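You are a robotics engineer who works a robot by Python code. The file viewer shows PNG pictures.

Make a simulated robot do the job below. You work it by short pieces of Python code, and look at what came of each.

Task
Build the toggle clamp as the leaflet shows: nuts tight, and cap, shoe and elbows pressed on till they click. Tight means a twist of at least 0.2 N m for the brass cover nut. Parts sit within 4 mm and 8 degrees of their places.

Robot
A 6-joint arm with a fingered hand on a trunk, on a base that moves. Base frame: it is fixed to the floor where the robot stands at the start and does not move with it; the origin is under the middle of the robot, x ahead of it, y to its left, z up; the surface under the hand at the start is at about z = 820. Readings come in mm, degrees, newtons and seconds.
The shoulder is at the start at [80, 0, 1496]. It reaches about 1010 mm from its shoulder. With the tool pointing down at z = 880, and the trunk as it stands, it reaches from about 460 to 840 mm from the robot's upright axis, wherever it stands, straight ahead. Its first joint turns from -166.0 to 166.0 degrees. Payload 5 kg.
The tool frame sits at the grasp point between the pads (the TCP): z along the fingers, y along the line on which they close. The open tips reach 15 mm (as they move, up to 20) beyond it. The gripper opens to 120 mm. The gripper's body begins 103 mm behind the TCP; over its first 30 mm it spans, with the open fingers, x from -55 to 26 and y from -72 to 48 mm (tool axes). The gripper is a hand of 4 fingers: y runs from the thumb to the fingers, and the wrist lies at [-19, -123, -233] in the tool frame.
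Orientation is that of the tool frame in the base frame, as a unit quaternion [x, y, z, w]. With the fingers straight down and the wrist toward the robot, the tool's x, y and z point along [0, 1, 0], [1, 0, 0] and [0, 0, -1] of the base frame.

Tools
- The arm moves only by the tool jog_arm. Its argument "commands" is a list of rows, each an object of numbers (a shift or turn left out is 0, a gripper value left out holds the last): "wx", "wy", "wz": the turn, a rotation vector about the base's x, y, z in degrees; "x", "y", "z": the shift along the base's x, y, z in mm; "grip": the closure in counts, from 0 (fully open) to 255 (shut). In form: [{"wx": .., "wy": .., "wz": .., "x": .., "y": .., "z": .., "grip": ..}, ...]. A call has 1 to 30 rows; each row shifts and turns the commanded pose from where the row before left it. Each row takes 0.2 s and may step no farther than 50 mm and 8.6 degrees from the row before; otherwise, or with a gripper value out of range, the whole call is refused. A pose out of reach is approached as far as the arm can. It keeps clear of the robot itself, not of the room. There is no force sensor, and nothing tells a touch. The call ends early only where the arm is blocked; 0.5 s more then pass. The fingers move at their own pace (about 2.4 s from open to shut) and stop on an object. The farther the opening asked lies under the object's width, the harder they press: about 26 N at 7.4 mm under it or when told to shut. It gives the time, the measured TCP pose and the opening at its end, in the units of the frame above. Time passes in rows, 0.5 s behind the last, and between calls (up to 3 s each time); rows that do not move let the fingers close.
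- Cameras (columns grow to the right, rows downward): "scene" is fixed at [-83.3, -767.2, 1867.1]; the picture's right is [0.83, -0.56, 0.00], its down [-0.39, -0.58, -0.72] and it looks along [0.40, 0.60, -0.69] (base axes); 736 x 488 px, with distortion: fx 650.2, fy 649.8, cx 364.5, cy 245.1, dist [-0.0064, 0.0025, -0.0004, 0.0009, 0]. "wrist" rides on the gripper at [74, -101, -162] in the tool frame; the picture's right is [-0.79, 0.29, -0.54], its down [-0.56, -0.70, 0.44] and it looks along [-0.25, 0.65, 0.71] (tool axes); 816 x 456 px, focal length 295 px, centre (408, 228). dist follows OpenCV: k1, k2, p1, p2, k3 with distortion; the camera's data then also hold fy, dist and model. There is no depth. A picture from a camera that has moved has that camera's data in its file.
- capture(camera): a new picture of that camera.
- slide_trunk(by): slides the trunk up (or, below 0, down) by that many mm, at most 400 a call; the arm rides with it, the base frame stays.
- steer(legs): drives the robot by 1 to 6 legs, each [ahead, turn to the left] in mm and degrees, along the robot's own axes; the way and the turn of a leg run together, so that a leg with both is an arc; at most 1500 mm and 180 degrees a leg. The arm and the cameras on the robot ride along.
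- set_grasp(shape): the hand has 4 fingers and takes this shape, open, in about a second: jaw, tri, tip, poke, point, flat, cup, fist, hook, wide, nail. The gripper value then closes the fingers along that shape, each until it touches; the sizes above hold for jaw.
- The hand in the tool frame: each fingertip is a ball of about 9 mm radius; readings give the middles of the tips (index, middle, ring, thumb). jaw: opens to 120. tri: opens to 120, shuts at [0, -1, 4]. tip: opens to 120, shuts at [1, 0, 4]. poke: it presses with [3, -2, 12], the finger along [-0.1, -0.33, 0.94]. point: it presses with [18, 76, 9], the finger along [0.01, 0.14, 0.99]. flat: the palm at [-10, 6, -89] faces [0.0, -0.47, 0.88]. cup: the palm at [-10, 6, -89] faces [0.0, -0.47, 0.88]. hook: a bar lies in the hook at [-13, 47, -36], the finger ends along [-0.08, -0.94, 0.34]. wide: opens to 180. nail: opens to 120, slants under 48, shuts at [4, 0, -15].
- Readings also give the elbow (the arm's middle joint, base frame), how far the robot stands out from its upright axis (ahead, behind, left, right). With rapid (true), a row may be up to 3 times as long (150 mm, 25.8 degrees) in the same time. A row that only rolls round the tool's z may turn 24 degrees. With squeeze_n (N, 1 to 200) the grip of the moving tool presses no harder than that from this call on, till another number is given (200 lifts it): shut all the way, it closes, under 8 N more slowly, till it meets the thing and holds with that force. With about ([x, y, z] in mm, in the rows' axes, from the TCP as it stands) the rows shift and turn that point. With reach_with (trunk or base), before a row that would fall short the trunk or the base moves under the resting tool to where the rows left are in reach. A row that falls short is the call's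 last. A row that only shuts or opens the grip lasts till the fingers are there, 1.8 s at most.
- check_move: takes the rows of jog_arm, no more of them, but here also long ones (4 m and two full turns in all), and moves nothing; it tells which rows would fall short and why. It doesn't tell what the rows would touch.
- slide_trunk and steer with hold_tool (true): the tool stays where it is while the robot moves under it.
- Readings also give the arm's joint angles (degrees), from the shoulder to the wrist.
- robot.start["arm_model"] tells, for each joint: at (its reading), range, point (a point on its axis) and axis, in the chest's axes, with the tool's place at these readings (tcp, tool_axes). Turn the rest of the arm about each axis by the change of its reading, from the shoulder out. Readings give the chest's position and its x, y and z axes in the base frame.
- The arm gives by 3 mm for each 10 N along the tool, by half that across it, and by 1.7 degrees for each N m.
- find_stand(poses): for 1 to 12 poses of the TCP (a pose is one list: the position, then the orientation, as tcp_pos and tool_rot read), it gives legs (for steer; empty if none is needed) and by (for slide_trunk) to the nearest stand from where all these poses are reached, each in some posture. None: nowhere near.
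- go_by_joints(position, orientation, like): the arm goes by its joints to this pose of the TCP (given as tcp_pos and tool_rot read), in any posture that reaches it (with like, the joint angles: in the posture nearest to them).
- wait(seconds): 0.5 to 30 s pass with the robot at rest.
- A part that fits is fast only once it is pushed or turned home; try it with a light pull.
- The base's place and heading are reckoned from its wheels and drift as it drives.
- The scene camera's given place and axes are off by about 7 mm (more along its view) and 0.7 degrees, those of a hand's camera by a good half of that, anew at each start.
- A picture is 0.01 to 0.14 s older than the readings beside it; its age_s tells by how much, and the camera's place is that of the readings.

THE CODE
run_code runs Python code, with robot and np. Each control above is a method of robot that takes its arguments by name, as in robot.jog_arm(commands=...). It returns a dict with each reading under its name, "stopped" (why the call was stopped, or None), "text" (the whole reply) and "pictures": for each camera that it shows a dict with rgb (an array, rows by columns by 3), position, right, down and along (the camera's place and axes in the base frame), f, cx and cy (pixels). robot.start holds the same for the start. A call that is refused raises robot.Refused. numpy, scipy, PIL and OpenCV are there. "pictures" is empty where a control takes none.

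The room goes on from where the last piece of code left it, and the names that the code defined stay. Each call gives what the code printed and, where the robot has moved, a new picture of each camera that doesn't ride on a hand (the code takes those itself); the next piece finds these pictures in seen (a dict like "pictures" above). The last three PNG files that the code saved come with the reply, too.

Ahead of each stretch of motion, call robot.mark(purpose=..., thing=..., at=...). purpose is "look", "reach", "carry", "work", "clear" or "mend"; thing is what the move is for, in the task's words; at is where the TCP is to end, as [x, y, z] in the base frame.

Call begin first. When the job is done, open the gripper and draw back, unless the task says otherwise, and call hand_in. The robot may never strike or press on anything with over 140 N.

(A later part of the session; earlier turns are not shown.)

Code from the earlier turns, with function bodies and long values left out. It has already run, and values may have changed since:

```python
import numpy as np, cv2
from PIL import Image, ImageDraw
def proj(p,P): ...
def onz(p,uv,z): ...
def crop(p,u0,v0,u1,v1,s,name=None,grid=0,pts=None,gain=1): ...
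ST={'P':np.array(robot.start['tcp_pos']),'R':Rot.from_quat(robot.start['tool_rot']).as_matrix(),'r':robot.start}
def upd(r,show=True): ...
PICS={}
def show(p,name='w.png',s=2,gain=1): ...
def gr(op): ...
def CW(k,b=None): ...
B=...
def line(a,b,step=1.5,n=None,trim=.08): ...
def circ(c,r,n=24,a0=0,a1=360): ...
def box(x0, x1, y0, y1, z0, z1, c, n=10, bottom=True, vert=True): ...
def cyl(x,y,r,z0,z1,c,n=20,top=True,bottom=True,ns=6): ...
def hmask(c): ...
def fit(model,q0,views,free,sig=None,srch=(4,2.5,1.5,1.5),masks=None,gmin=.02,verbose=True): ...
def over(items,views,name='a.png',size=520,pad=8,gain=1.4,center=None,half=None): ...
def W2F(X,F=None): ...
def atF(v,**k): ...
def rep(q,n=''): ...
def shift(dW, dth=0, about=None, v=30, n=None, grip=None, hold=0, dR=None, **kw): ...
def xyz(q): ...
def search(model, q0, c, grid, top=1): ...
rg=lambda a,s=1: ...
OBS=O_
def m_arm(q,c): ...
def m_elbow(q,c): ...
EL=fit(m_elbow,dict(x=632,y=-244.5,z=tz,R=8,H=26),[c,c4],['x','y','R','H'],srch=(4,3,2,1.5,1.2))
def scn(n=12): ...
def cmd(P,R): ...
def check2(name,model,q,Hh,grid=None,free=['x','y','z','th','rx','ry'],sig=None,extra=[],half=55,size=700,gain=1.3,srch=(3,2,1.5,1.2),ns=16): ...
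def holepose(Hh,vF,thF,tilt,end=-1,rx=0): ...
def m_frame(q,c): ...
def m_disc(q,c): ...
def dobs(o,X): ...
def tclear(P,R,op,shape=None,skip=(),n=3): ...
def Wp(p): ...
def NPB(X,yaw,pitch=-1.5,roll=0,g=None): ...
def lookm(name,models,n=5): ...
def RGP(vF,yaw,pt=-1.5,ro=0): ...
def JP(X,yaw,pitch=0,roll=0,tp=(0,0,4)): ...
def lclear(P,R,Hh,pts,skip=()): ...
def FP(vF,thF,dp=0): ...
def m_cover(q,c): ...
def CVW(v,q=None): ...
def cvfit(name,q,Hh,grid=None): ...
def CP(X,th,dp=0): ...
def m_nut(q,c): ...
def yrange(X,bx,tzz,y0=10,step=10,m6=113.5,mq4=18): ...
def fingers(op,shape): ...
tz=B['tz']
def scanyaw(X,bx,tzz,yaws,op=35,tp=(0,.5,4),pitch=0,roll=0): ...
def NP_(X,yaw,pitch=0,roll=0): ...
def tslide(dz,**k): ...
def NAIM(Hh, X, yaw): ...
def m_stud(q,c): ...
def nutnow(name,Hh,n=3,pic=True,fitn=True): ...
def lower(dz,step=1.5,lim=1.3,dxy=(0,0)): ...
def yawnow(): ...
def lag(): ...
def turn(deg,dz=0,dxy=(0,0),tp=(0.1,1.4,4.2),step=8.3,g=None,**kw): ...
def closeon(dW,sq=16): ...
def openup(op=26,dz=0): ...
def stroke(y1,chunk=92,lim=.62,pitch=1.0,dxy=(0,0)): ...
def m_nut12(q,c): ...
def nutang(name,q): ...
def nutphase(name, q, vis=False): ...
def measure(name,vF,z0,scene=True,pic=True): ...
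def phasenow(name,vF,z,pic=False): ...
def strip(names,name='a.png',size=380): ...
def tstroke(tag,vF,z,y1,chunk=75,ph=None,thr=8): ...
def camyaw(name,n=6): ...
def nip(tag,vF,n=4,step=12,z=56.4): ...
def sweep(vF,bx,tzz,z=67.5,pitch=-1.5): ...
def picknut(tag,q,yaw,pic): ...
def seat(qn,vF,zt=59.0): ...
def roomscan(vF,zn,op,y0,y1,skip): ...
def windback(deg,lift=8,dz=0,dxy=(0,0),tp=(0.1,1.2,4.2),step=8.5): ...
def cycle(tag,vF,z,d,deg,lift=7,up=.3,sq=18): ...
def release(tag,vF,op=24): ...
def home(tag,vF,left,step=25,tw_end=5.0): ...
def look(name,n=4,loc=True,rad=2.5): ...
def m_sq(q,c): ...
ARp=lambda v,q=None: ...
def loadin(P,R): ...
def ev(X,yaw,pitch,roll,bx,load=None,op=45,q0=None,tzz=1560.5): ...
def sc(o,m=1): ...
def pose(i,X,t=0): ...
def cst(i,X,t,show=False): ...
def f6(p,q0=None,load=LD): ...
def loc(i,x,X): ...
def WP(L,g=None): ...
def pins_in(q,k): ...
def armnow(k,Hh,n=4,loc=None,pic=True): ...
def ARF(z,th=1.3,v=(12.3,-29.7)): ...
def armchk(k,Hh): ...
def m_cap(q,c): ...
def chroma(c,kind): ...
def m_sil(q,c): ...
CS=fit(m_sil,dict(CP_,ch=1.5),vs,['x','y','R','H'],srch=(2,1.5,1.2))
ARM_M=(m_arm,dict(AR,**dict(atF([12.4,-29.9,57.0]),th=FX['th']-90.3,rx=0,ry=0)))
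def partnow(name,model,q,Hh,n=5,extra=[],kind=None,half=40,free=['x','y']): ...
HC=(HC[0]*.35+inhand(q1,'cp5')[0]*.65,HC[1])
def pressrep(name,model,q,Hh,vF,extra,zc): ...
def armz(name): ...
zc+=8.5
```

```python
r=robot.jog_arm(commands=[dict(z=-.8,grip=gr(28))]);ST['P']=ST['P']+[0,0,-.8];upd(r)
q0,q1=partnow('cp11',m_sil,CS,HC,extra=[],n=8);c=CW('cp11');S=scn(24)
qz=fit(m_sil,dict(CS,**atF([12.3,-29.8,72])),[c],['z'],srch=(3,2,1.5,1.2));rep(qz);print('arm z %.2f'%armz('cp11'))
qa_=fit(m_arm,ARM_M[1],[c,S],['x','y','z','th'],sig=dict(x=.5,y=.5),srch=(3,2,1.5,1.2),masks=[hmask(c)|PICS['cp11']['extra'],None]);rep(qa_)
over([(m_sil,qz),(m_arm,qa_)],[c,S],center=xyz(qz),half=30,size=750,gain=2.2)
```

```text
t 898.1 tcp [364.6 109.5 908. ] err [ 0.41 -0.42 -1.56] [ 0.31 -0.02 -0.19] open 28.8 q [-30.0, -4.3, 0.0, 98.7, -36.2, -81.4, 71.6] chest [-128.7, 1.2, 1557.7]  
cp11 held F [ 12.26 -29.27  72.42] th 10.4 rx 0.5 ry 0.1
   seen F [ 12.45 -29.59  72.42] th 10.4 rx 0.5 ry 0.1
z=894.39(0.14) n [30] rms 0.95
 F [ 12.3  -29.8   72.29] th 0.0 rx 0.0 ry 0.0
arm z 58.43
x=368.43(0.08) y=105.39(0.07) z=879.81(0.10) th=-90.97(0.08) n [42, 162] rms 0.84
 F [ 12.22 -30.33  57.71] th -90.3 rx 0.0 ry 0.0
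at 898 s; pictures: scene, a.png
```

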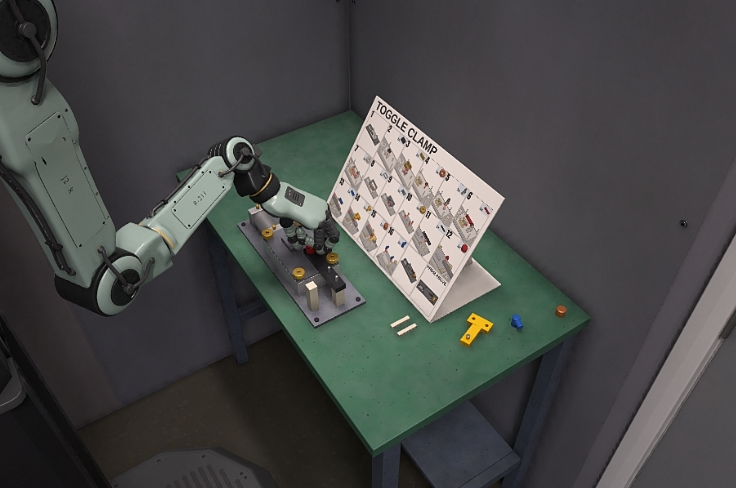

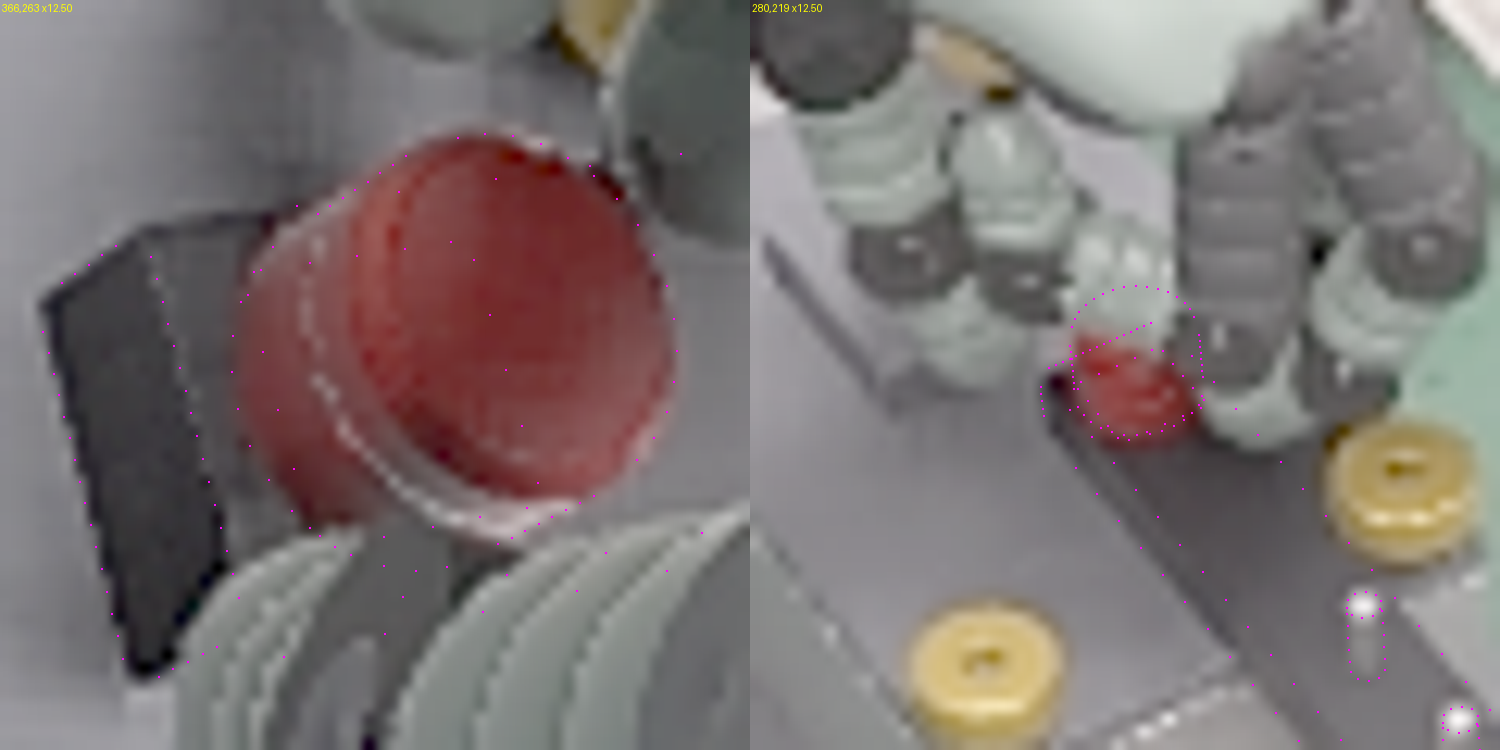

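```python
OBS['cap']=('c',12.3,-29.8,11,86.3)
ks=['cv1','ar2','ar3','ck2','read1','gb1']
for k in ks:print(k,CW(k)['position'].round(),proj(CW(k),[745,313,tz]).round())
def m_shim(q,c):
    return np.r_[box(-q['L']/2,q['L']/2,-q['W']/2,q['W']/2,0,q['T'],c,n=10,vert=False),circ((q['d']/2,0,q['T']),q['r'],14),circ((-q['d']/2,0,q['T']),q['r'],14)]
q0=dict(x=745,y=313,z=tz,th=-10,rx=0,ry=0,L=46,W=24,T=4,d=30,r=3.4)
q0=search(m_shim,q0,CW('cv1'),dict(x=rg(9,1.5),y=rg(9,1.5),th=rg(24,4)))
over([(m_shim,q0)],[CW(k) for k in ks[:5]],size=480,pad=12,gain=1.6)
```

```text
cv1 [ 656.  483. 1056.] [286. 168.]
ar2 [ 640.  -31. 1018.] [467. 135.]
ar3 [ 638.  -36. 1012.] [460. 136.]
ck2 [ 651.   40. 1016.] [448. 194.]
read1 [ 440.  239. 1133.] [151. 190.]
gb1 [ 502.  442. 1036.] [113.  31.]
at 898 s; pictures: a.png
```

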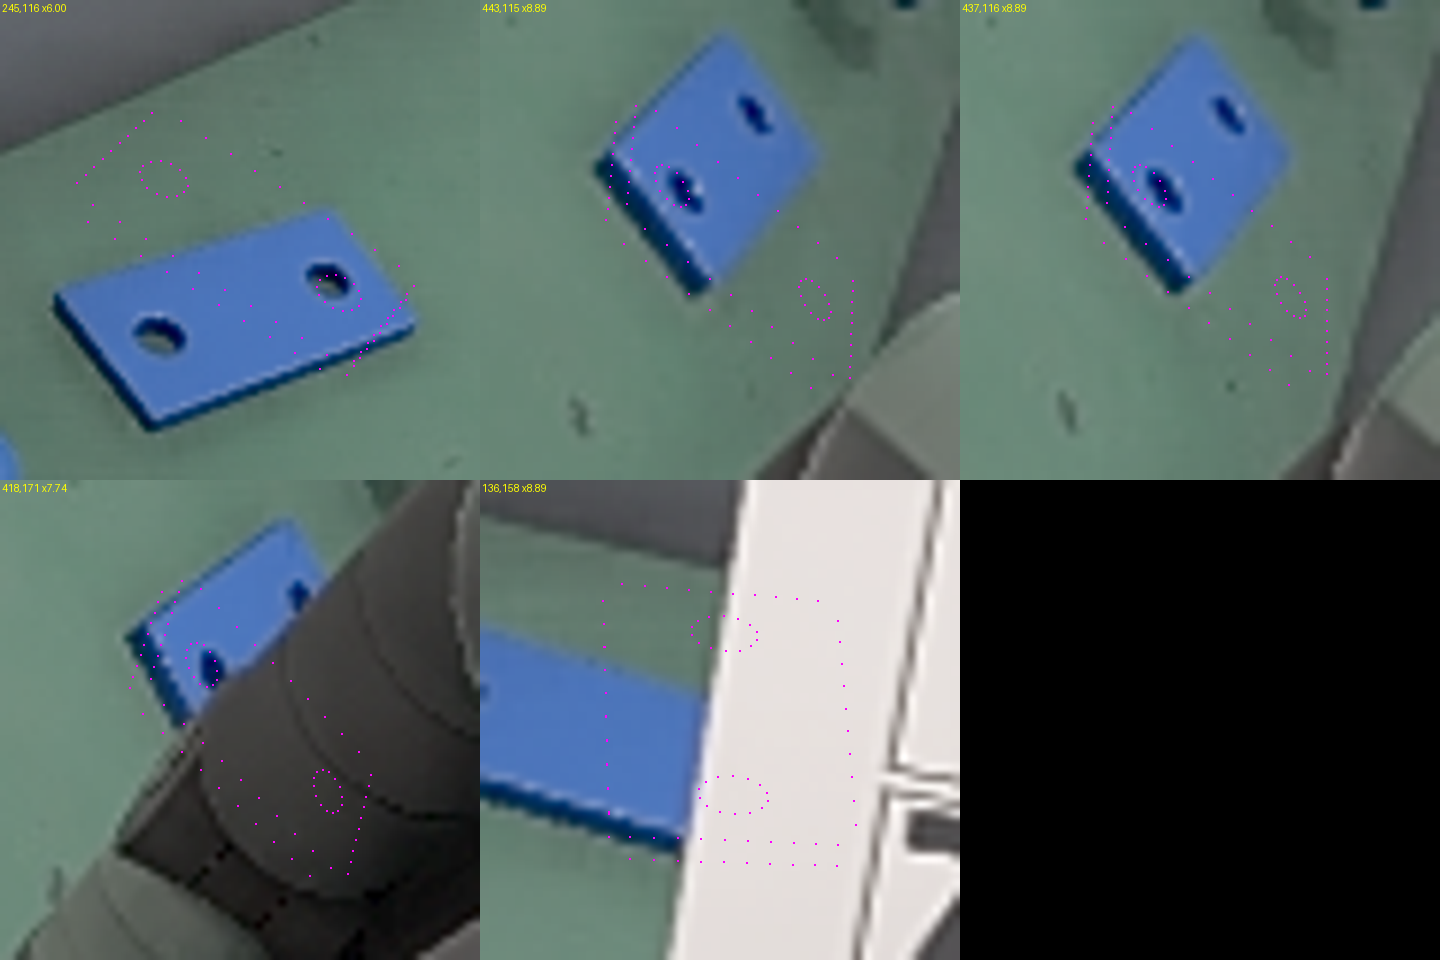

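```python
import inspect,os
d='/workdir/runs/start0/'
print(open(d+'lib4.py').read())
import types
L=[]
for k,v in list(globals().items()):
    if isinstance(v,types.FunctionType) and not k.startswith('__'):
        try: L.append(k+str(inspect.signature(v))[:90])
        except: pass
print(len(L))
```

```text
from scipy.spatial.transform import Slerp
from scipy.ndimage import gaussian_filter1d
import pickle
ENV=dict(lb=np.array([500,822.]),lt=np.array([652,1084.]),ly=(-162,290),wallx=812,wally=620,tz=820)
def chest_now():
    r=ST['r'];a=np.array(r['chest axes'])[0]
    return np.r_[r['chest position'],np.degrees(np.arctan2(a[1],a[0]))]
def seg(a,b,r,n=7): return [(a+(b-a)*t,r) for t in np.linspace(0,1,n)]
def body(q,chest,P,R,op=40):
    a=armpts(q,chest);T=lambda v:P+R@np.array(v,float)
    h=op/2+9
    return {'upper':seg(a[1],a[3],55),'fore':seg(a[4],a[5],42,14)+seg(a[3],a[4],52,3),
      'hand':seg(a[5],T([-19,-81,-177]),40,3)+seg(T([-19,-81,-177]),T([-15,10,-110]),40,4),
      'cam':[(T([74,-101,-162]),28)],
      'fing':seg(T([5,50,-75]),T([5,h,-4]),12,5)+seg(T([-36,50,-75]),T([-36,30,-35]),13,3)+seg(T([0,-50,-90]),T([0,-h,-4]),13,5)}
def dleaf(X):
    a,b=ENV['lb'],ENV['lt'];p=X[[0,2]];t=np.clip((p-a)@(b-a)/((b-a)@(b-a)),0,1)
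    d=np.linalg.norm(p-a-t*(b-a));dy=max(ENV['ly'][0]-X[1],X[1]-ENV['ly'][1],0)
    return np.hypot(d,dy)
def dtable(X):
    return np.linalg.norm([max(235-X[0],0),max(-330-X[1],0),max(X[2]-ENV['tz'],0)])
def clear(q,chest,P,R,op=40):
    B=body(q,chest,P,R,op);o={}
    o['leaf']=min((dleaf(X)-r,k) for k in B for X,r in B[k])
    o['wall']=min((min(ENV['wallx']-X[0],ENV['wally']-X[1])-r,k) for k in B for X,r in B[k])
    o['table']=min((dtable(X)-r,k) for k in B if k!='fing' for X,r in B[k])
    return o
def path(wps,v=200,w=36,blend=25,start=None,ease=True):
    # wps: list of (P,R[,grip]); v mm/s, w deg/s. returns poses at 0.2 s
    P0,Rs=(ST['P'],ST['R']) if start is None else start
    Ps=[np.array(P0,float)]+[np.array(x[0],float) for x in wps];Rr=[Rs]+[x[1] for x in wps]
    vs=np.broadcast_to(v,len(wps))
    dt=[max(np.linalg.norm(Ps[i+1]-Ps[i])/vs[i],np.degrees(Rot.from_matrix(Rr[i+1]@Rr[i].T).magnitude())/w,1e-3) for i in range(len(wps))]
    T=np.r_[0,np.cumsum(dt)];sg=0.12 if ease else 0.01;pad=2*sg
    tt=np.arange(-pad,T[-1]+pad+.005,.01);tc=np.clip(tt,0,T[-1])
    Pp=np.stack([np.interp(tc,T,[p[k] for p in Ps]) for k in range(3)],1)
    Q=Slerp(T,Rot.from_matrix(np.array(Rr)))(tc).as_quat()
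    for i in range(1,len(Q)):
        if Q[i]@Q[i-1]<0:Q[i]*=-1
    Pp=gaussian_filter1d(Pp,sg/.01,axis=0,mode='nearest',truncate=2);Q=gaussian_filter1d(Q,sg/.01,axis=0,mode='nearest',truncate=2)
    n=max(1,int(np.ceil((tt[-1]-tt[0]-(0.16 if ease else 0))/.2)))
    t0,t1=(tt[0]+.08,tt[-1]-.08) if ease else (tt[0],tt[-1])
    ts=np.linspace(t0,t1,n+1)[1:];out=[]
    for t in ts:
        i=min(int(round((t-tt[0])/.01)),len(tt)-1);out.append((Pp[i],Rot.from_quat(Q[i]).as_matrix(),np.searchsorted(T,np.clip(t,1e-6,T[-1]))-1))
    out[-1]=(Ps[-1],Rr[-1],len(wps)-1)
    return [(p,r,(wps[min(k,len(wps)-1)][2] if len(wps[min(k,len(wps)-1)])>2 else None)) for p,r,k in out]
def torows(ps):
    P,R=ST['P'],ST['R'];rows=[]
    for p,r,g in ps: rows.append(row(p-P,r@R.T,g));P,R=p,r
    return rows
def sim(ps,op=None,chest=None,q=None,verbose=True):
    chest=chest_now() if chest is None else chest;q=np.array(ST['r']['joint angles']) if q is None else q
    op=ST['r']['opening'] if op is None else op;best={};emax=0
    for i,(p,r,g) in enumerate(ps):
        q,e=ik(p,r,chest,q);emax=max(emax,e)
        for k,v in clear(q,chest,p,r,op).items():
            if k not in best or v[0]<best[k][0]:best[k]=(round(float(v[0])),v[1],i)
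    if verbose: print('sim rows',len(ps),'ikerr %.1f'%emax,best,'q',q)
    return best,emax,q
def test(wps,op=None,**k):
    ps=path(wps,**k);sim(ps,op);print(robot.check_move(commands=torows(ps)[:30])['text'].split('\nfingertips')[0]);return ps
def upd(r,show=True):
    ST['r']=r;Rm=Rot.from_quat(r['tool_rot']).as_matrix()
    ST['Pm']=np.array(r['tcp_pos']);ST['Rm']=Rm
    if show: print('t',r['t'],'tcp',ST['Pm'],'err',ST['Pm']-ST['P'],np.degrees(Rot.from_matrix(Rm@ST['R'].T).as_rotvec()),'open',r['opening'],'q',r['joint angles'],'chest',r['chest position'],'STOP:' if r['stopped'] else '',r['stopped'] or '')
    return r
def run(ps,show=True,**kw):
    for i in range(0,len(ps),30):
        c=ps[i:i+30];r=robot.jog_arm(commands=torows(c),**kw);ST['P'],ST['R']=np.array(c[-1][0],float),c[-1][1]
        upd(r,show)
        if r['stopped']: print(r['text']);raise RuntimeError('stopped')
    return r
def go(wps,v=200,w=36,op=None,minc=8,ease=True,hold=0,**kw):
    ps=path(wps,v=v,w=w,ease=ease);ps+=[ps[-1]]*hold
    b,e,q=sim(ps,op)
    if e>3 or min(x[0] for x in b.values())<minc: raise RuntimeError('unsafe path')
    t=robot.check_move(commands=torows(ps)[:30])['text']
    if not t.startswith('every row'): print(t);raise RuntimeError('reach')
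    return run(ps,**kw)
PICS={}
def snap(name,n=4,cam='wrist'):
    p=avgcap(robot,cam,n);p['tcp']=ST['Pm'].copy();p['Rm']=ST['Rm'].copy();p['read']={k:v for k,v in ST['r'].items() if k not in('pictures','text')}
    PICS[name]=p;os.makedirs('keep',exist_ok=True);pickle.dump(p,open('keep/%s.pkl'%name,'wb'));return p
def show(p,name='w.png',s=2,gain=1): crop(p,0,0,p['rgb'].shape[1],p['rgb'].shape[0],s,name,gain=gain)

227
at 898 s; pictures: none, as the robot has not moved
```

```python
print('; '.join(L)[:7800])
```

```text
camR(p); proj(p, P); ray(p, uv); onz(p, uv, z); tri(obs); warp(p, O, U, V, W, H, s); top(p, x0, x1, y0, y1, z, s, grid=50, name=None); crop(p, u0, v0, u1, v1, s, name=None, grid=0, pts=None, gain=1); avgcap(robot, cam, n=4); ony(p, uv, y); rod(a, t); fk(q); Rz(a); Rx(a); Ry(a); ori(yaw, pitch=0, roll=0); ik(P, R, chest, q0, it=60); armpts(q, chest); row(dP, dR, grip=None); chk(wps); plane(p, a, b); gaussian_filter1d(input, sigma, axis=-1, order=0, output=None, mode='reflect', cval=0.0, truncate=4.0, *, r; chest_now(); seg(a, b, r, n=7); body(q, chest, P, R, op=40, shape=None); dleaf(X); dtable(X); clear(q, chest, P, R, op=40, seg_=None); path(wps, v=200, w=36, blend=25, start=None, ease=True); torows(ps); sim(ps, op=None, chest=None, q=None, verbose=True); test(wps, op=None, **k); upd(r, show=True); run(ps, show=True, **kw); go(wps, v=200, w=36, op=None, minc=8, ease=True, hold=0, **kw); snap(name, n=4, cam='wrist'); show(p, name='w.png', s=2, gain=1); vcam(P, R); LP(u, v); handmask(p); gray(a); match(pa, pb, O, U, V, W, H, s, win=14, srch=24, n=150, q=0.02, blur=0, thr=0.8, ma=None, mb=No; m(q, c); least_squares(fun, x0, jac='2-point', bounds=(-inf, inf), method='trf', ftol=1e-08, xtol=1e-08, gtol=1e; corr(p, m, d=array([0., 0., 0., 0., 0., 0.]));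 onplane(p, uv, O, n); group(M); tri2(pa, ua, pb, ub); unpack(x); g(x); inter(l); overlay(p, rd, name, box, s=4); toolcam(p); side(p, xp, y0=-100, y1=100, z0=-150, z1=20, s=5, tips=None, gain=2); ball(c, X, r, n=40); intool(p, P, R); Wp(p); vert(p, ub, ut, zb); gr(op); fingers(op, shape); resync(r); cam(name, n=4); specks(p, zt=821, thr=0.03, x0=235, x1=785, y0=-325, y1=605, s=1.5); se(p, s); toW(X, s=None); toB(X, s=None); CW(k, b=None); vote(X, M, rad=12, tol=1.6); associate(rad=0, tol=1.8); bundle(obs, free=None, glob=True, verbose=True); tri_w(ob); line(a, b, step=1.5, n=None, trim=0.08); circ(c, r, n=24, a0=0, a1=360); rect(x0, x1, y0, y1, z, n=10, sides='xXyY'); box(x0, x1, y0, y1, z0, z1, c, n=10, bottom=True, vert=True); cyl(x, y, r, z0, z1, c, n=20, top=True, bottom=True, ns=6); poseR(q); place(E, q); local(c, q); hmask(c); fit(model, q0, views, free, sig=None, srch=(4, 2.5, 1.5, 1.5), masks=None, gmin=0.02, verbose; over(items, views, name='a.png', size=520, pad=8, gain=1.4, center=None, half=None); m_slider(q, c); TC(p=None); toolW(k); RB(R); RW(R); sync(k); look(name, n=4, loc=True, rad=2.5); gow(wps, **k); tipmid(); grip(g, n=1, **k); nowW(); q2T(q); T2q(q, X, R); inhand(q, k); held(q, H, k); aim(H, X, th, level=True); ride(r); ncl(c, dz); m_fix(q, c); F2W(v, F=None); W2F(X, F=None); m_pin(q, c); locate(k, models, srch=(4, 3, 2, 1.5, 1.2), use_specks=True, verbose=True); edges(c, L, M, e, sr, gmin=0.02); atF(v, **k); rep(q, n=''); dobs(o, X); fclear(P, R, op, shape=None, skip=(), n=4); shift(dW, dth=0, about=None, v=30, n=None, grip=None, hold=0, dR=None, **kw); xyz(q); check(name, model, q, Hh, extra=[], free=['x', 'y', 'th', 'rx', 'ry'], sig=None, srch=(3, 2, 1.; m_guide(q, c); PIN(v, r, h); pnp(c, pts, uvs, q0, free, sig=None, crop_=None); search(model, q0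, c, grid, top=1); rg(a, s=1); correct(q, vF, thF=0, level=True, v=25, hold=1, **kw); check2(name, model, q, Hh, grid=None, free=['x', 'y', 'z', 'th', 'rx', 'ry'], sig=None, extra=[]; tone(c); anchor(model, q, k, A, free, sig, srch=(2, 1.5)); setanchor(Hh, tp=None); m_stub(q, c); settle(); m_ring(q, c); aimyaw(Hh, X, yaw); corr_round(q, vF, dyaw=0, **k); zerr(); m_crank(q, c); m_arm(q, c); nearest_scene(k); _room(X); _poly(p, V); _prism(X, V, y0, y1); dleafv(X); body2(q, chest, P, R, op, shape=None, load=None); fmt(o); trace(wps, ch, start, q, op, every=1, **k); minimize(fun, x0, args=(), method=None, jac=None, hess=None, hessp=None, bounds=None, constraints=; dtab(S, boxes); score(p_, r_, ch, q, load, op=20, boxes=[(715, 744, -44, 91, 836), (727, 734, 42, 79, 851)]); sc(o, m=1); fn(p_, r_, ch, q, load, op=20, boxes=[(715, 744, -44, 91, 836), (727, 734, 42, 79, 851)]); PT(X, R, tp=None); trace2(wps, op=None, every=1, **k); ikfree(P, R, ch, q0); CKP(vF, th, dp=0); pz(dz, dth, dr); m_link(q, c); NPP(X, yaw, pitch=-1.5, roll=0); feas(P, R, bx, tzs, op=28, shape='nail', by=0.0, q0=None); m_elbow(q, c); LKP(vF, thF, dp=0); holepose(Hh, vF, thF, tilt, end=-1, rx=0); npm(d, dyaw=0, droll=0, dpitch=0); holes(q); scene_off(S, models, ctr, rad=90); scn(n=12); cmd(P, R); m_frame(q, c); m_disc(q, c); tclear(P, R, op, shape=None, skip=(), n=3); NPB(X, yaw, pitch=-1.5, roll=0, g=None); RGP(vF, yaw, pt=-1.5, ro=0); lookm(name, models, n=5); JP(X, yaw, pitch=0, roll=0, tp=(0, 0, 4)); lclear(P, R, Hh, pts, skip=()); FP(vF, thF, dp=0); m_cover(q, c); CVW(v, q=None); cvfit(name, q, Hh, grid=None); CP(X, th, dp=0); m_nut(q, c); yrange(X, bx, tzz, y0=10, step=10, m6=113.5, mq4=18); _f_old(op, shape); scanyaw(X, bx, tzz, yaws, op=35, tp=(0, 0.5, 4), pitch=0, roll=0); NP_(X, yaw, pitch=0, roll=0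); tslide(dz, **k); NAIM(Hh, X, yaw); m_stud(q, c); nutnow(name, Hh, n=3, pic=True, fitn=True); lower(dz, step=1.5, lim=1.3, dxy=(0, 0)); yawnow(); lag(); turn(deg, dz=0, dxy=(0, 0), tp=(0.1, 1.4, 4.2), step=8.3, g=None, **kw); closeon(dW, sq=16); openup(op=26, dz=0); stroke(y1, chunk=92, lim=0.62, pitch=1.0, dxy=(0, 0)); m_nut12(q, c); nutang(name, q); measure(name, vF, z0, scene=True, pic=True); nutphase(name, q, vis=False); phasenow(name, vF, z, pic=False); tstroke(tag, vF, z, y1, chunk=75, ph=None, thr=8); strip(names, name='a.png', size=380); camyaw(name, n=6); nip(tag, vF, n=4, step=12, z=56.4); sweep(vF, bx, tzz, z=67.5, pitch=-1.5); picknut(tag, q, yaw, pic); seat(qn, vF, zt=59.0); roomscan(vF, zn, op, y0, y1, skip); windback(deg, lift=8, dz=0, dxy=(0, 0), tp=(0.1, 1.2, 4.2), step=8.5); cycle(tag, vF, z, d, deg, lift=7, up=0.3, sq=18); home(tag, vF, left, step=25, tw_end=5.0); release(tag, vF, op=24); _look(name, n=4, loc=True, rad=0); m_sq(q, c); ARp(v, q=None); loadin(P, R); ev(X, yaw, pitch, roll, bx, load=None, op=45, q0=None, tzz=1560.5); pose(i, X, t=0); cst(i, X, t, show=False); loc(i, x, X); f6(p, q0=None, load=array([[  1.73, -95.67,  28.08,   7.5 ],
       [ 11.66, -95.28,  26.99,; WP(L, g=None); pins_in(q, k); armnow(k, Hh, n=4, loc=None, pic=True); ARF(z, th=1.3, v=(12.3, -29.7)); armchk(k, Hh); m_cap(q, c); chroma(c, kind); m_sil(q, c); partnow(name, model, q, Hh, n=5, extra=[], kind=None, half=40, free=['x', 'y']); pressrep(name, model, q, Hh, vF, extra, zc); armz(name); m_shim(q, c)
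at 898 s; pictures: none, as the robot has not moved
```

```python
show(PICS['cp1'],'w.png',2,gain=1.2)
print(list(PICS.keys())[-40:])
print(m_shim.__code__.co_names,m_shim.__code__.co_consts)
ims=[]
for k in ['cv1','ar2','ar3','ck2','read1']:
    c=CW(k);u=proj(c,[736,345,825]);print(k,u,c['position'],np.linalg.norm(c['position']-[736,345,825]))
    ims.append(crop(c,u[0]-50,u[1]-50,u[0]+50,u[1]+50,5,gain=1.3))
M=Image.new('RGB',(1500,1000))
for i,im in enumerate(ims):M.paste(im,((i%3)*500,(i//3)*500))
M.save('a.png')
```

```text
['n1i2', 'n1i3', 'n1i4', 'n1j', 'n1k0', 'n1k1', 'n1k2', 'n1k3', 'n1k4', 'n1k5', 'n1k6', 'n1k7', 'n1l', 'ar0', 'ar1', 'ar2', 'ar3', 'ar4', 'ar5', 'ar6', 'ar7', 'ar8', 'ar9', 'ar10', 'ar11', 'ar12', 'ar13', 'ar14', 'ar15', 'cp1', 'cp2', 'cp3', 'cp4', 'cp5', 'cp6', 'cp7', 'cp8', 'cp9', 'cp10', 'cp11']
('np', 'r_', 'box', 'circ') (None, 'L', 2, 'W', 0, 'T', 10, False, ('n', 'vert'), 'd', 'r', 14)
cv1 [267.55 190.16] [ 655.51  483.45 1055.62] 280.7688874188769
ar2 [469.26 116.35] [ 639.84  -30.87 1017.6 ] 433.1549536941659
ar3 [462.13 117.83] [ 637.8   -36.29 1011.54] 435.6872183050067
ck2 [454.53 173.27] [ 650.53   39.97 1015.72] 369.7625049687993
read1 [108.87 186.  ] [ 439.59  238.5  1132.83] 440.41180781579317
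at 898 s; pictures: w.png, a.png
```

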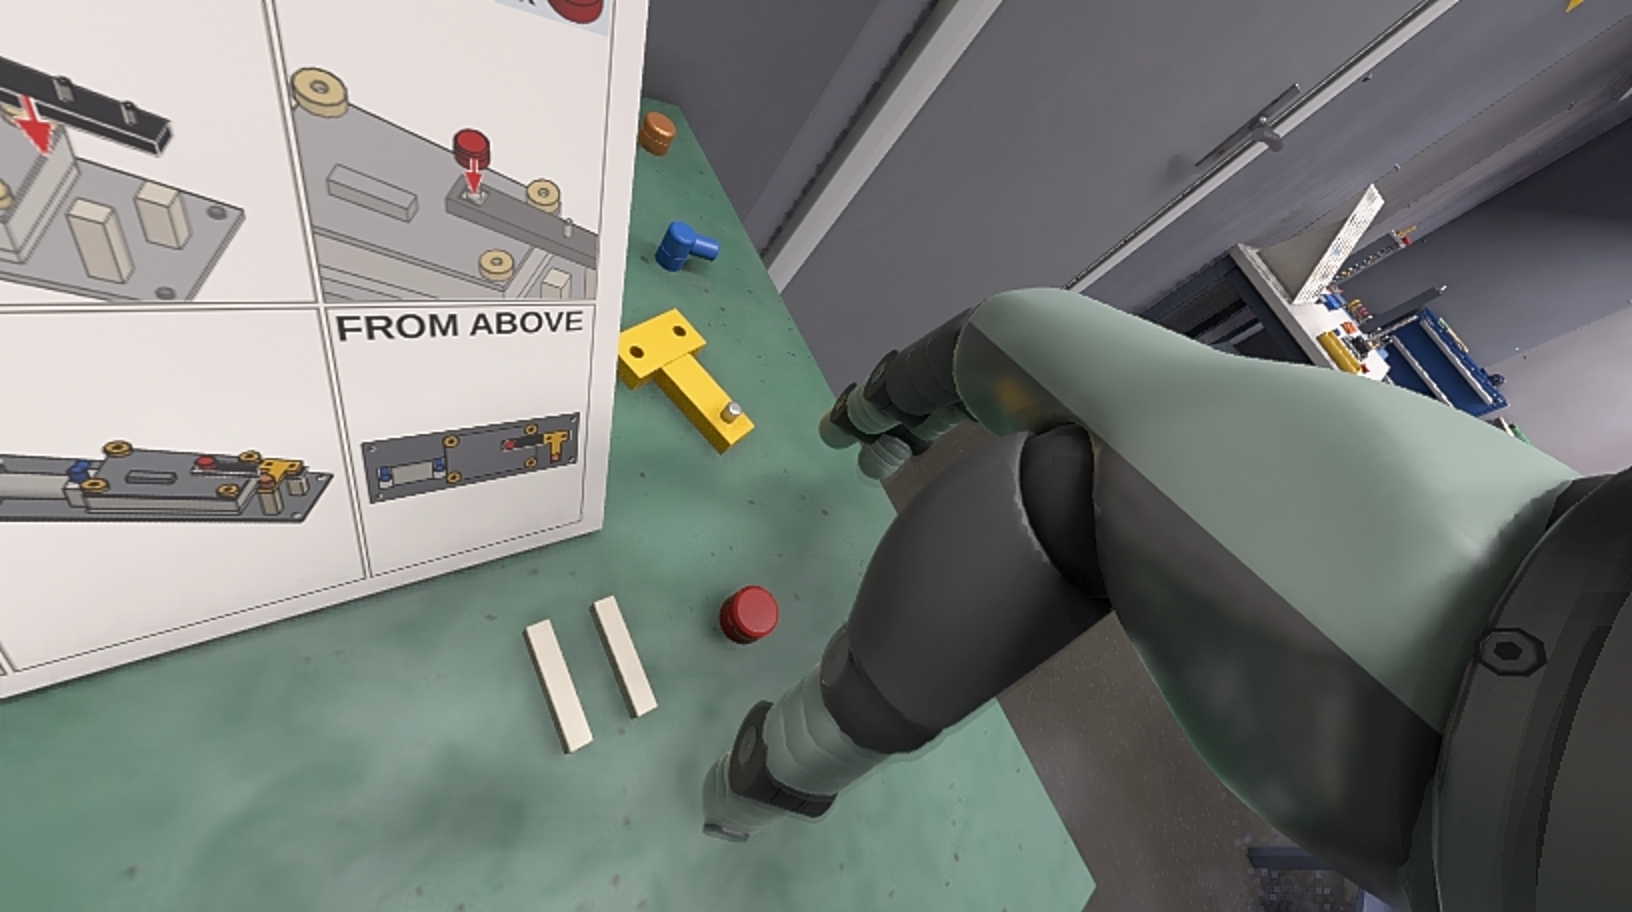

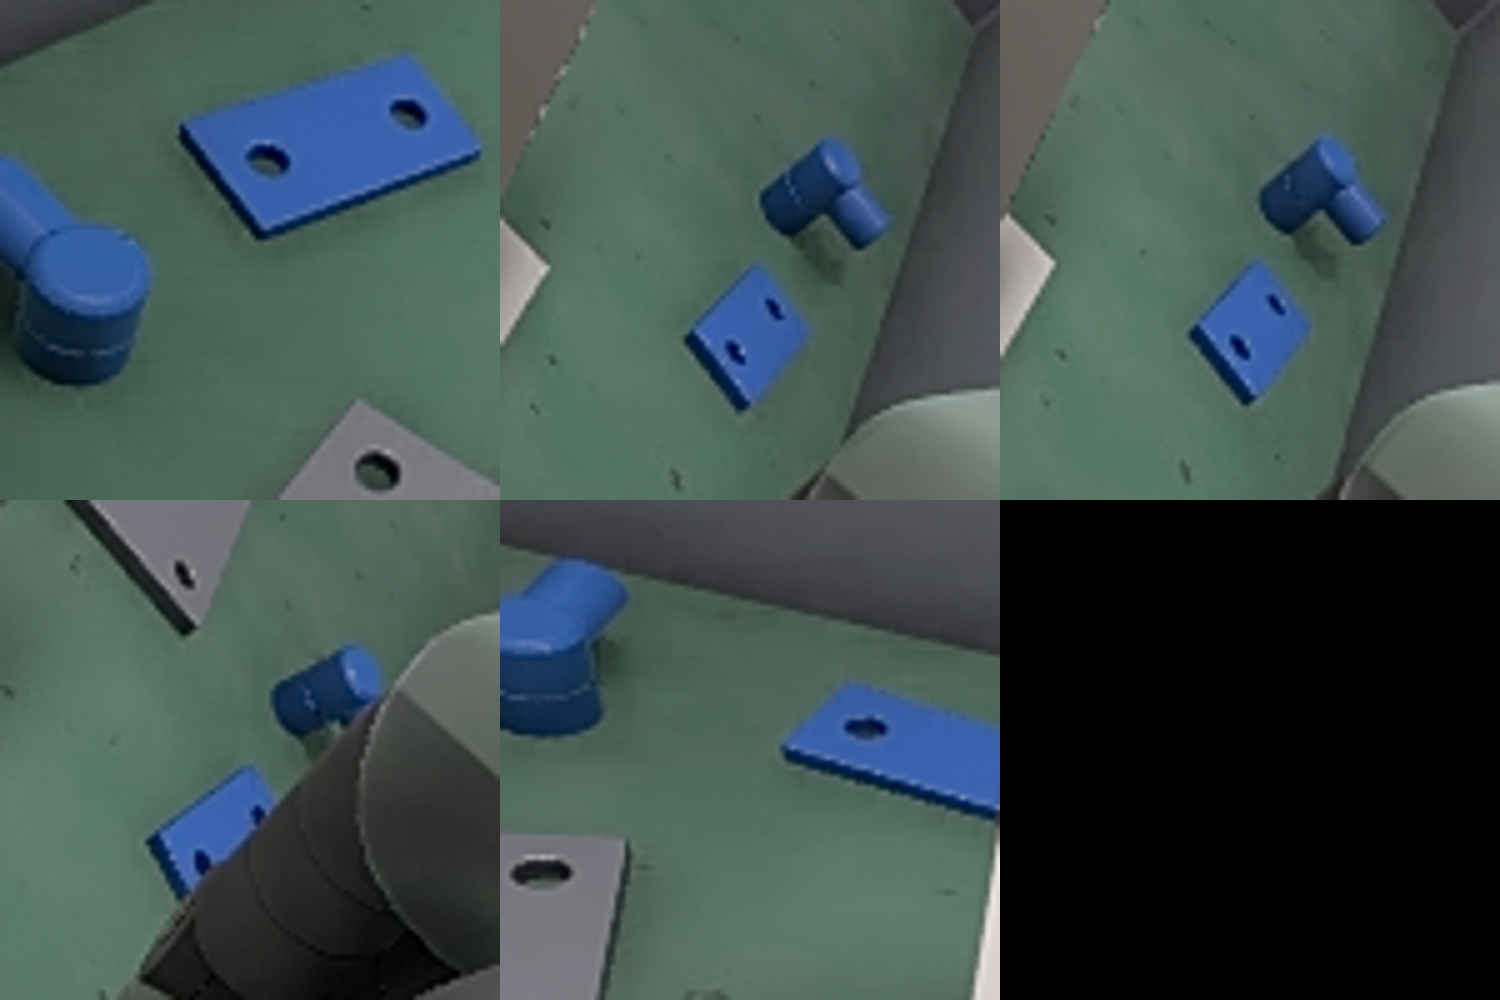

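```python
tz=B['tz']
c=CW('cv1');u=proj(c,[736,345,825]);o=np.round(u-50)
for p in [(180,122),(410,52),(482,148),(262,228),(268,160),(408,113)]:
    print(onz(c,np.array(p)/5+o-.5,tz+3.5))
print(m_shim(dict(L=48,W=24,T=4,d=30,r=3.4),np.array([0,0,100.]))[[0,10,20,30,-1,-15]])
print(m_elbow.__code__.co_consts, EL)
```

```text
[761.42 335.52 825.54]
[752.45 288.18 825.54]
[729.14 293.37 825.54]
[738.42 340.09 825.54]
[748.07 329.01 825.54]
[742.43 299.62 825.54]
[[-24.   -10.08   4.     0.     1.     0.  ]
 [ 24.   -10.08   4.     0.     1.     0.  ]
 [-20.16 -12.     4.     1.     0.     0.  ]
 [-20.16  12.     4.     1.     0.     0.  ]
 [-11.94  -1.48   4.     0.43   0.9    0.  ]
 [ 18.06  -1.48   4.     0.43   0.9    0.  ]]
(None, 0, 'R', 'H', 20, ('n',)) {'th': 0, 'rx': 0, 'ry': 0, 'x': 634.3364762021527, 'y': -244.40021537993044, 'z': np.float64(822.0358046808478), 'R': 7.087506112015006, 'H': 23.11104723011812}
at 898 s; pictures: none, as the robot has not moved
```

```python
SM=dict(x=745.3,y=314.3,z=tz,th=79.2,L=48,W=24,T=3,d=30,r=3.4)
V=[CW(k) for k in ['cv1','ar2','ar3','read1']]
for v in V:
    q=fit(m_shim,SM,[v],['x','y','th'],srch=(3,2,1.5))
SM=fit(m_shim,SM,V[:1],['x','y','th','L','W','T','d','r'],srch=(2,1.5,1.2))
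over([(m_shim,SM)],V,gain=1.3,size=500)
```

```text
x=745.07(0.06) y=314.09(0.06) th=78.86(0.23) n [88] rms 0.67
x=745.50(0.10) y=318.03(0.16) th=78.48(0.37) n [88] rms 0.89
x=745.77(0.10) y=318.64(0.17) th=78.64(0.39) n [88] rms 0.95
x=746.04(0.13) y=315.55(0.09) th=78.51(0.52) n [54] rms 0.77
x=744.65(0.09) y=314.88(0.14) th=78.84(0.21) L=47.82(0.19) W=23.54(0.16) T=4.23(0.20) d=29.89(0.20) r=3.40(0.07) n [88] rms 0.31
at 898 s; pictures: a.png
```

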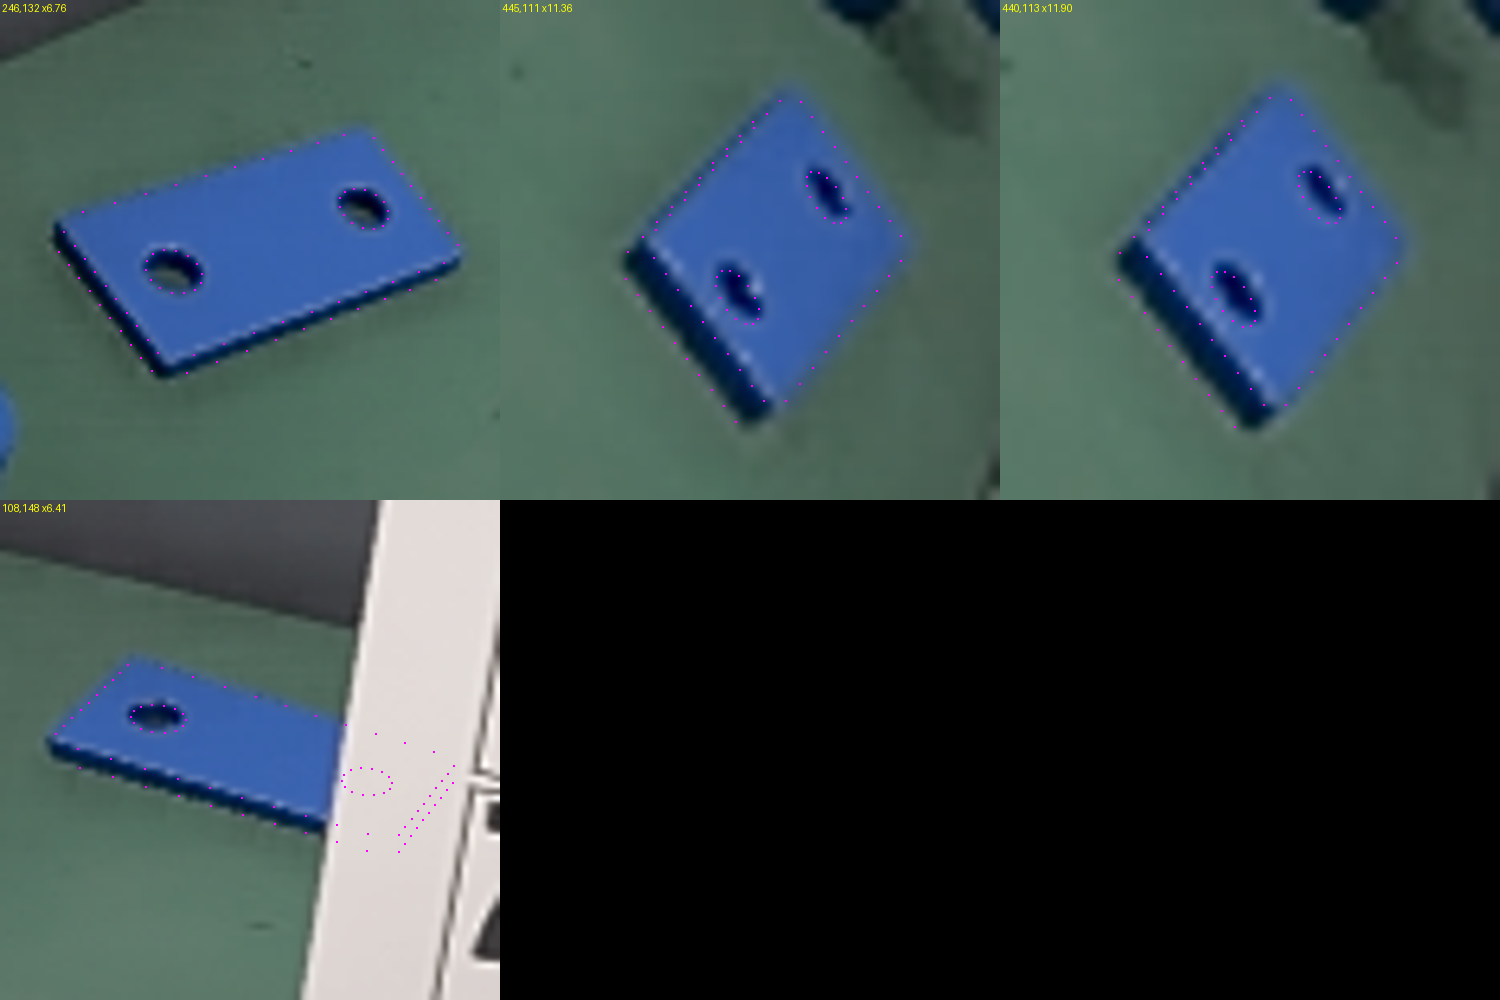

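```python
seenk=set()
for k,p in PICS.items():
    r=p.get('read')
    if r and r.get('shape')=='nail':
        t=np.array(r['fingertips']);key=round(r['opening'])
        if key in seenk: continue
        seenk.add(key);print(k,r['opening'],t[0],t[3])
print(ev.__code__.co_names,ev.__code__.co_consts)
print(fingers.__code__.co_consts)
```

```text
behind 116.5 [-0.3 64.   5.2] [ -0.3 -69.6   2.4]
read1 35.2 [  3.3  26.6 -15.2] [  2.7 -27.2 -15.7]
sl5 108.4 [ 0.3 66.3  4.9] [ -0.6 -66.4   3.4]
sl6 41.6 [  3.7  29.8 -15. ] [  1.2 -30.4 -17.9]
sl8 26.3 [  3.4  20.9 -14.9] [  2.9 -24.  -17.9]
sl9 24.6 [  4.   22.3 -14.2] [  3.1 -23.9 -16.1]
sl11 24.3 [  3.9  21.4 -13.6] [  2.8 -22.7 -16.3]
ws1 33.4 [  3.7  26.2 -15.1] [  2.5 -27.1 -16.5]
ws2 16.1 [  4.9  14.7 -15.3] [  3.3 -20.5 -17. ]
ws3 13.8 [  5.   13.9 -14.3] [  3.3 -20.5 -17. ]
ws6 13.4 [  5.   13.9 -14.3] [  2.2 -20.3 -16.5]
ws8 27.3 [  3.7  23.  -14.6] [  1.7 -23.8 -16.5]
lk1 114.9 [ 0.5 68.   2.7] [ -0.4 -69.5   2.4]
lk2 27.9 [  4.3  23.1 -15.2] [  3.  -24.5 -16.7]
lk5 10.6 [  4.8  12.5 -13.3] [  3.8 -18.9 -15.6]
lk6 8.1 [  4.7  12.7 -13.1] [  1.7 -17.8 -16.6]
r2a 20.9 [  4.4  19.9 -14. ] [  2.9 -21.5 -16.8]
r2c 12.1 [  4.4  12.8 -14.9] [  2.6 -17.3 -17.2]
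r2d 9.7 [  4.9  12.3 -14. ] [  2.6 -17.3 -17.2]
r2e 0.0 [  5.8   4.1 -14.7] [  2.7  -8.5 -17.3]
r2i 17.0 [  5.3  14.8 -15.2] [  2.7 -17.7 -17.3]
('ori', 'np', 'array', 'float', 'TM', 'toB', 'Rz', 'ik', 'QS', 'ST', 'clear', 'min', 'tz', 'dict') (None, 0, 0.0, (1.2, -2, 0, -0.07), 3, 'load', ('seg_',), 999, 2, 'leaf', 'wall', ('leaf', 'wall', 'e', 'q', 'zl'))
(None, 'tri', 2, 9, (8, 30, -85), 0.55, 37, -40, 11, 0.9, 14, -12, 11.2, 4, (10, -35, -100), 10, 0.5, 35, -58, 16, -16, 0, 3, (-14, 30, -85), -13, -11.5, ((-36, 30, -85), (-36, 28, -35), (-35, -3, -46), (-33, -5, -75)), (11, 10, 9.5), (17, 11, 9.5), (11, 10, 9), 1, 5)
at 898 s; pictures: none, as the robot has not moved
```

```python
ims=[]
for k in ['sl6','ws1','lk2','lk5','r2e','sl5']:
    c=PICS[k];ims.append(crop(c,340,190,520,400,2.8,gain=1.6))
M=Image.new('RGB',(504*3,588*2))
for i,im in enumerate(ims):M.paste(im,((i%3)*504,(i//3)*588))
M.save('a.png')
print([k for k,p in PICS.items() if p.get('read',{}).get('shape')=='nail'])
for n in ['LK','GD','CK','RG','SL']:
    if n in globals():print(n,globals()[n])
```

```text
['behind', 'read1', 'read2', 'read3', 'sl5', 'sl6', 'sl7', 'sl8', 'sl9', 'sl10', 'sl11', 'sl12', 'fx1', 'fx2', 'fx3', 'fx4', 'fx5', 'ws1', 'ws2', 'ws3', 'ws4', 'ws5', 'ws6', 'ws7', 'ws8', 'lk1', 'lk2', 'lk3', 'lk4', 'lk5', 'lk6', 'lk7', 'lk8', 'lk9', 'lk10', 'lk11', 'lk12', 'lk13', 'lk14', 'lk15', 'r2a', 'r2b', 'r2c', 'r2d', 'r2e', 'r2f', 'r2g', 'r2h', 'r2i', 'r2j', 'r2k', 'r2l', 'r2m', 'r2n', 'r2o', 'r1a', 'r1b', 'r1c', 'r1d', 'r1e', 'r1f', 'r1g', 'r1h', 'r1i']
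LK {'th': -43.613824678511605, 'rx': 0, 'ry': 0, 'x': 638.6200665579819, 'y': -205.0532070225282, 'z': np.float64(822.0358046808478), 'L': 70.76247274924981, 'W': 17.857455762522203, 'H': 7.1042996367222, 'e': 26.5532053213386, 'r': 4.3038542368578065}
CK {'th': 101.28129845926956, 'rx': 0, 'ry': 0, 'x': 739.284439268696, 'y': 150.53135344609078, 'z': np.float64(822.0358046808478), 'b': 10.88586490549576, 'L': 35.024797017766154, 'W': 21.837116305821286, 'T': 5.466056158067851, 'R': 10.540344637703665, 'h1': 28.651244871823785, 's': 7.324665360174236, 'h2': 42.3717664996, 'r': 4.313364943330685, 'h3': 49.93517009971313, 'e': 25.712991569470578, 'pr': 3.753004150962864, 'ph': 20.49739789803546}
RG {'th': np.float64(-0.030202248587180947), 'rx': np.float64(-0.003858020810039108), 'ry': np.float64(0.08591318076472242), 'x': 670.2870918974025, 'y': -281.34821581482163, 'z': np.float64(828.4295444798456), 'R': 7.822067621475337, 'H': 7.626027857396886, 'r': 4.445426796972825}
SL {'x': 727.007349012697, 'y': -154.77539381212875, 'z': np.float64(821.9473304194394), 'th': 16.761776866078637, 'W': 20.2, 'L': 29.8, 'H': 8.5, 'r': 4.223117889081344}
at 898 s; pictures: a.png
```

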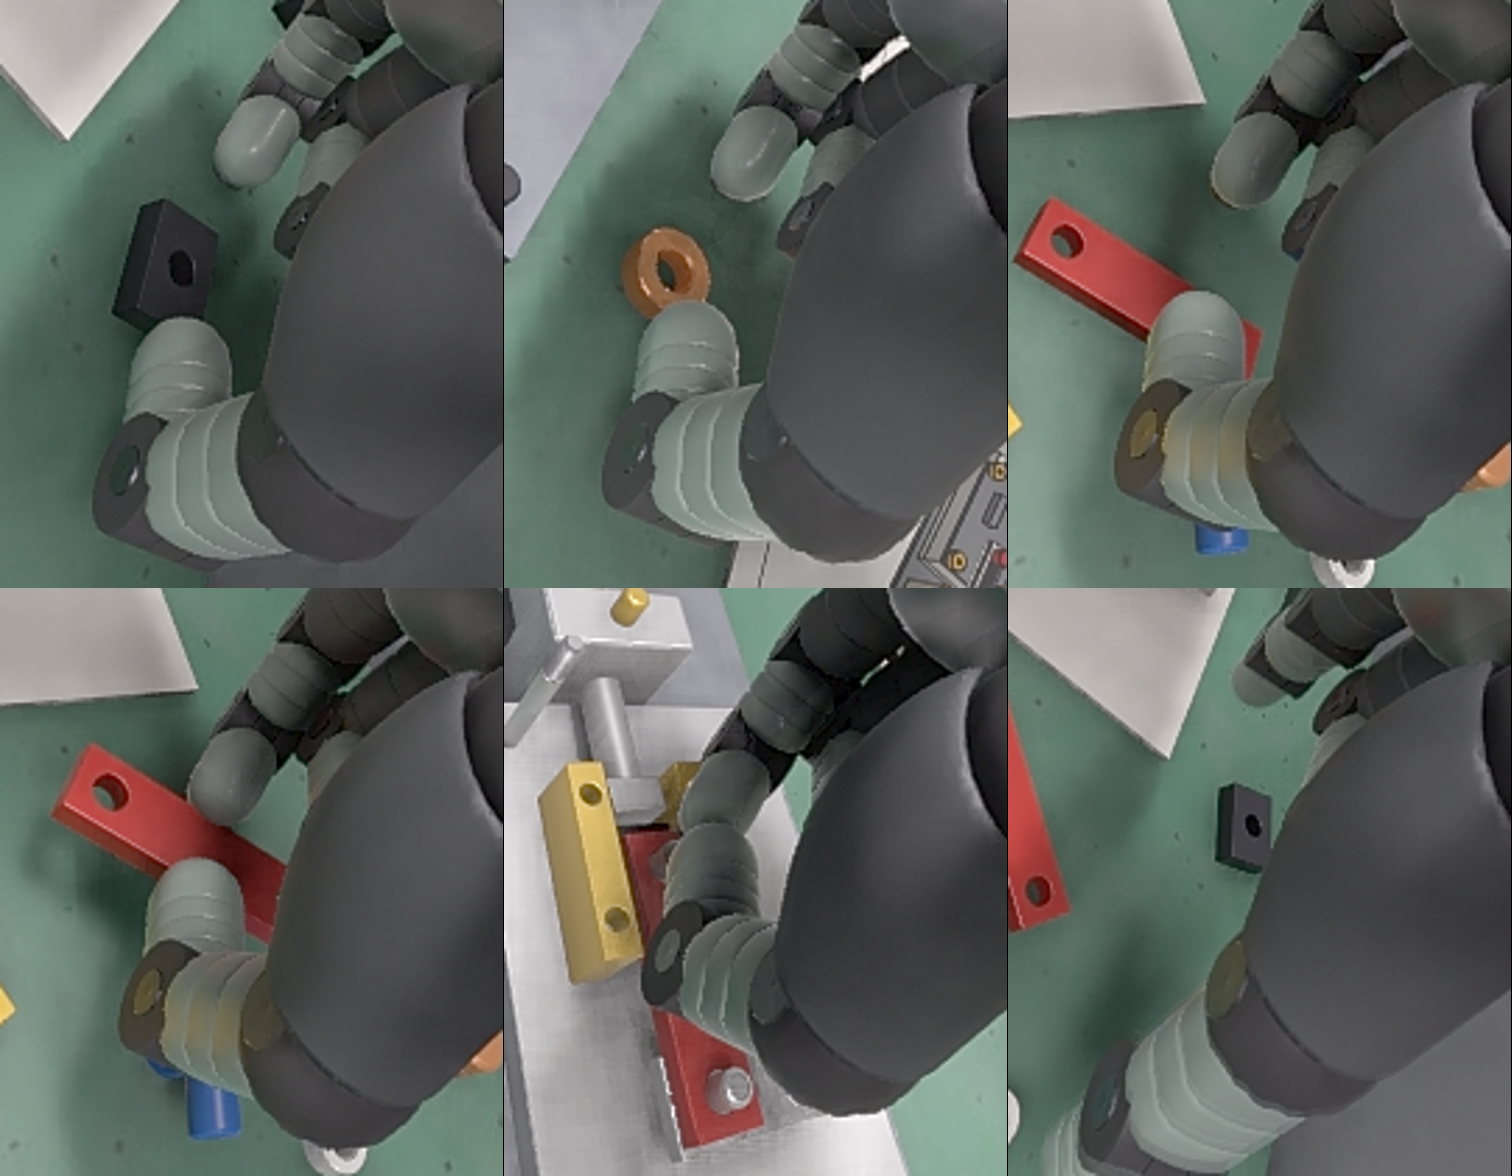

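```python
def m_el(q,c):
    R,H=q['R'],q['H'];o=[cyl(0,0,R,0,H-q.get('ch',1.5),c,n=24,top=False,ns=8),circ((0,0,H),R-q.get('ch',1.5),16)]
    # spout along +x
    r,L,h=q['rs'],q['Ls'],q['hs'];d=np.array([0,c[1],c[2]-h]);d=d/np.linalg.norm(d);n=np.array([0,-d[2],d[1]])
    for s in(1,-1):o.append(line(np.array([R+2,0,h])+s*r*n,np.array([L-1,0,h])+s*r*n,n=7))
    a0=np.arctan2(d[2],d[1]);t=a0+np.radians(np.linspace(-80,80,9)) if c[0]<L else np.linspace(0,2*np.pi,16,endpoint=False)
    o.append(np.c_[np.full(len(t),L),r*np.cos(t),h+r*np.sin(t),np.zeros(len(t)),-np.sin(t),np.cos(t)])
    return np.concatenate(o)
c=CW('cv1');u=proj(c,[736,345,825]);o=np.round(u-50)
print(onz(c,np.array([88,268])/5+o-.5,tz+24))
c=CW('ar2');u=proj(c,[736,345,825]);o=np.round(u-50);print(onz(c,np.array([838-500,165])/5+o-.5,tz+24),onz(c,np.array([872-500,235])/5+o-.5,tz+17))
E2=dict(x=738,y=375,z=tz,th=5,R=8.5,H=24,rs=5,Ls=22,hs=17)
over([(m_el,E2)],[CW(k) for k in ['cv1','ar2','read1']],gain=1.4,size=500,pad=14)
```

```text
[739.36 377.47 846.04]
[738.15 371.1  846.04] [760.57 374.76 839.04]
at 898 s; pictures: a.png
```

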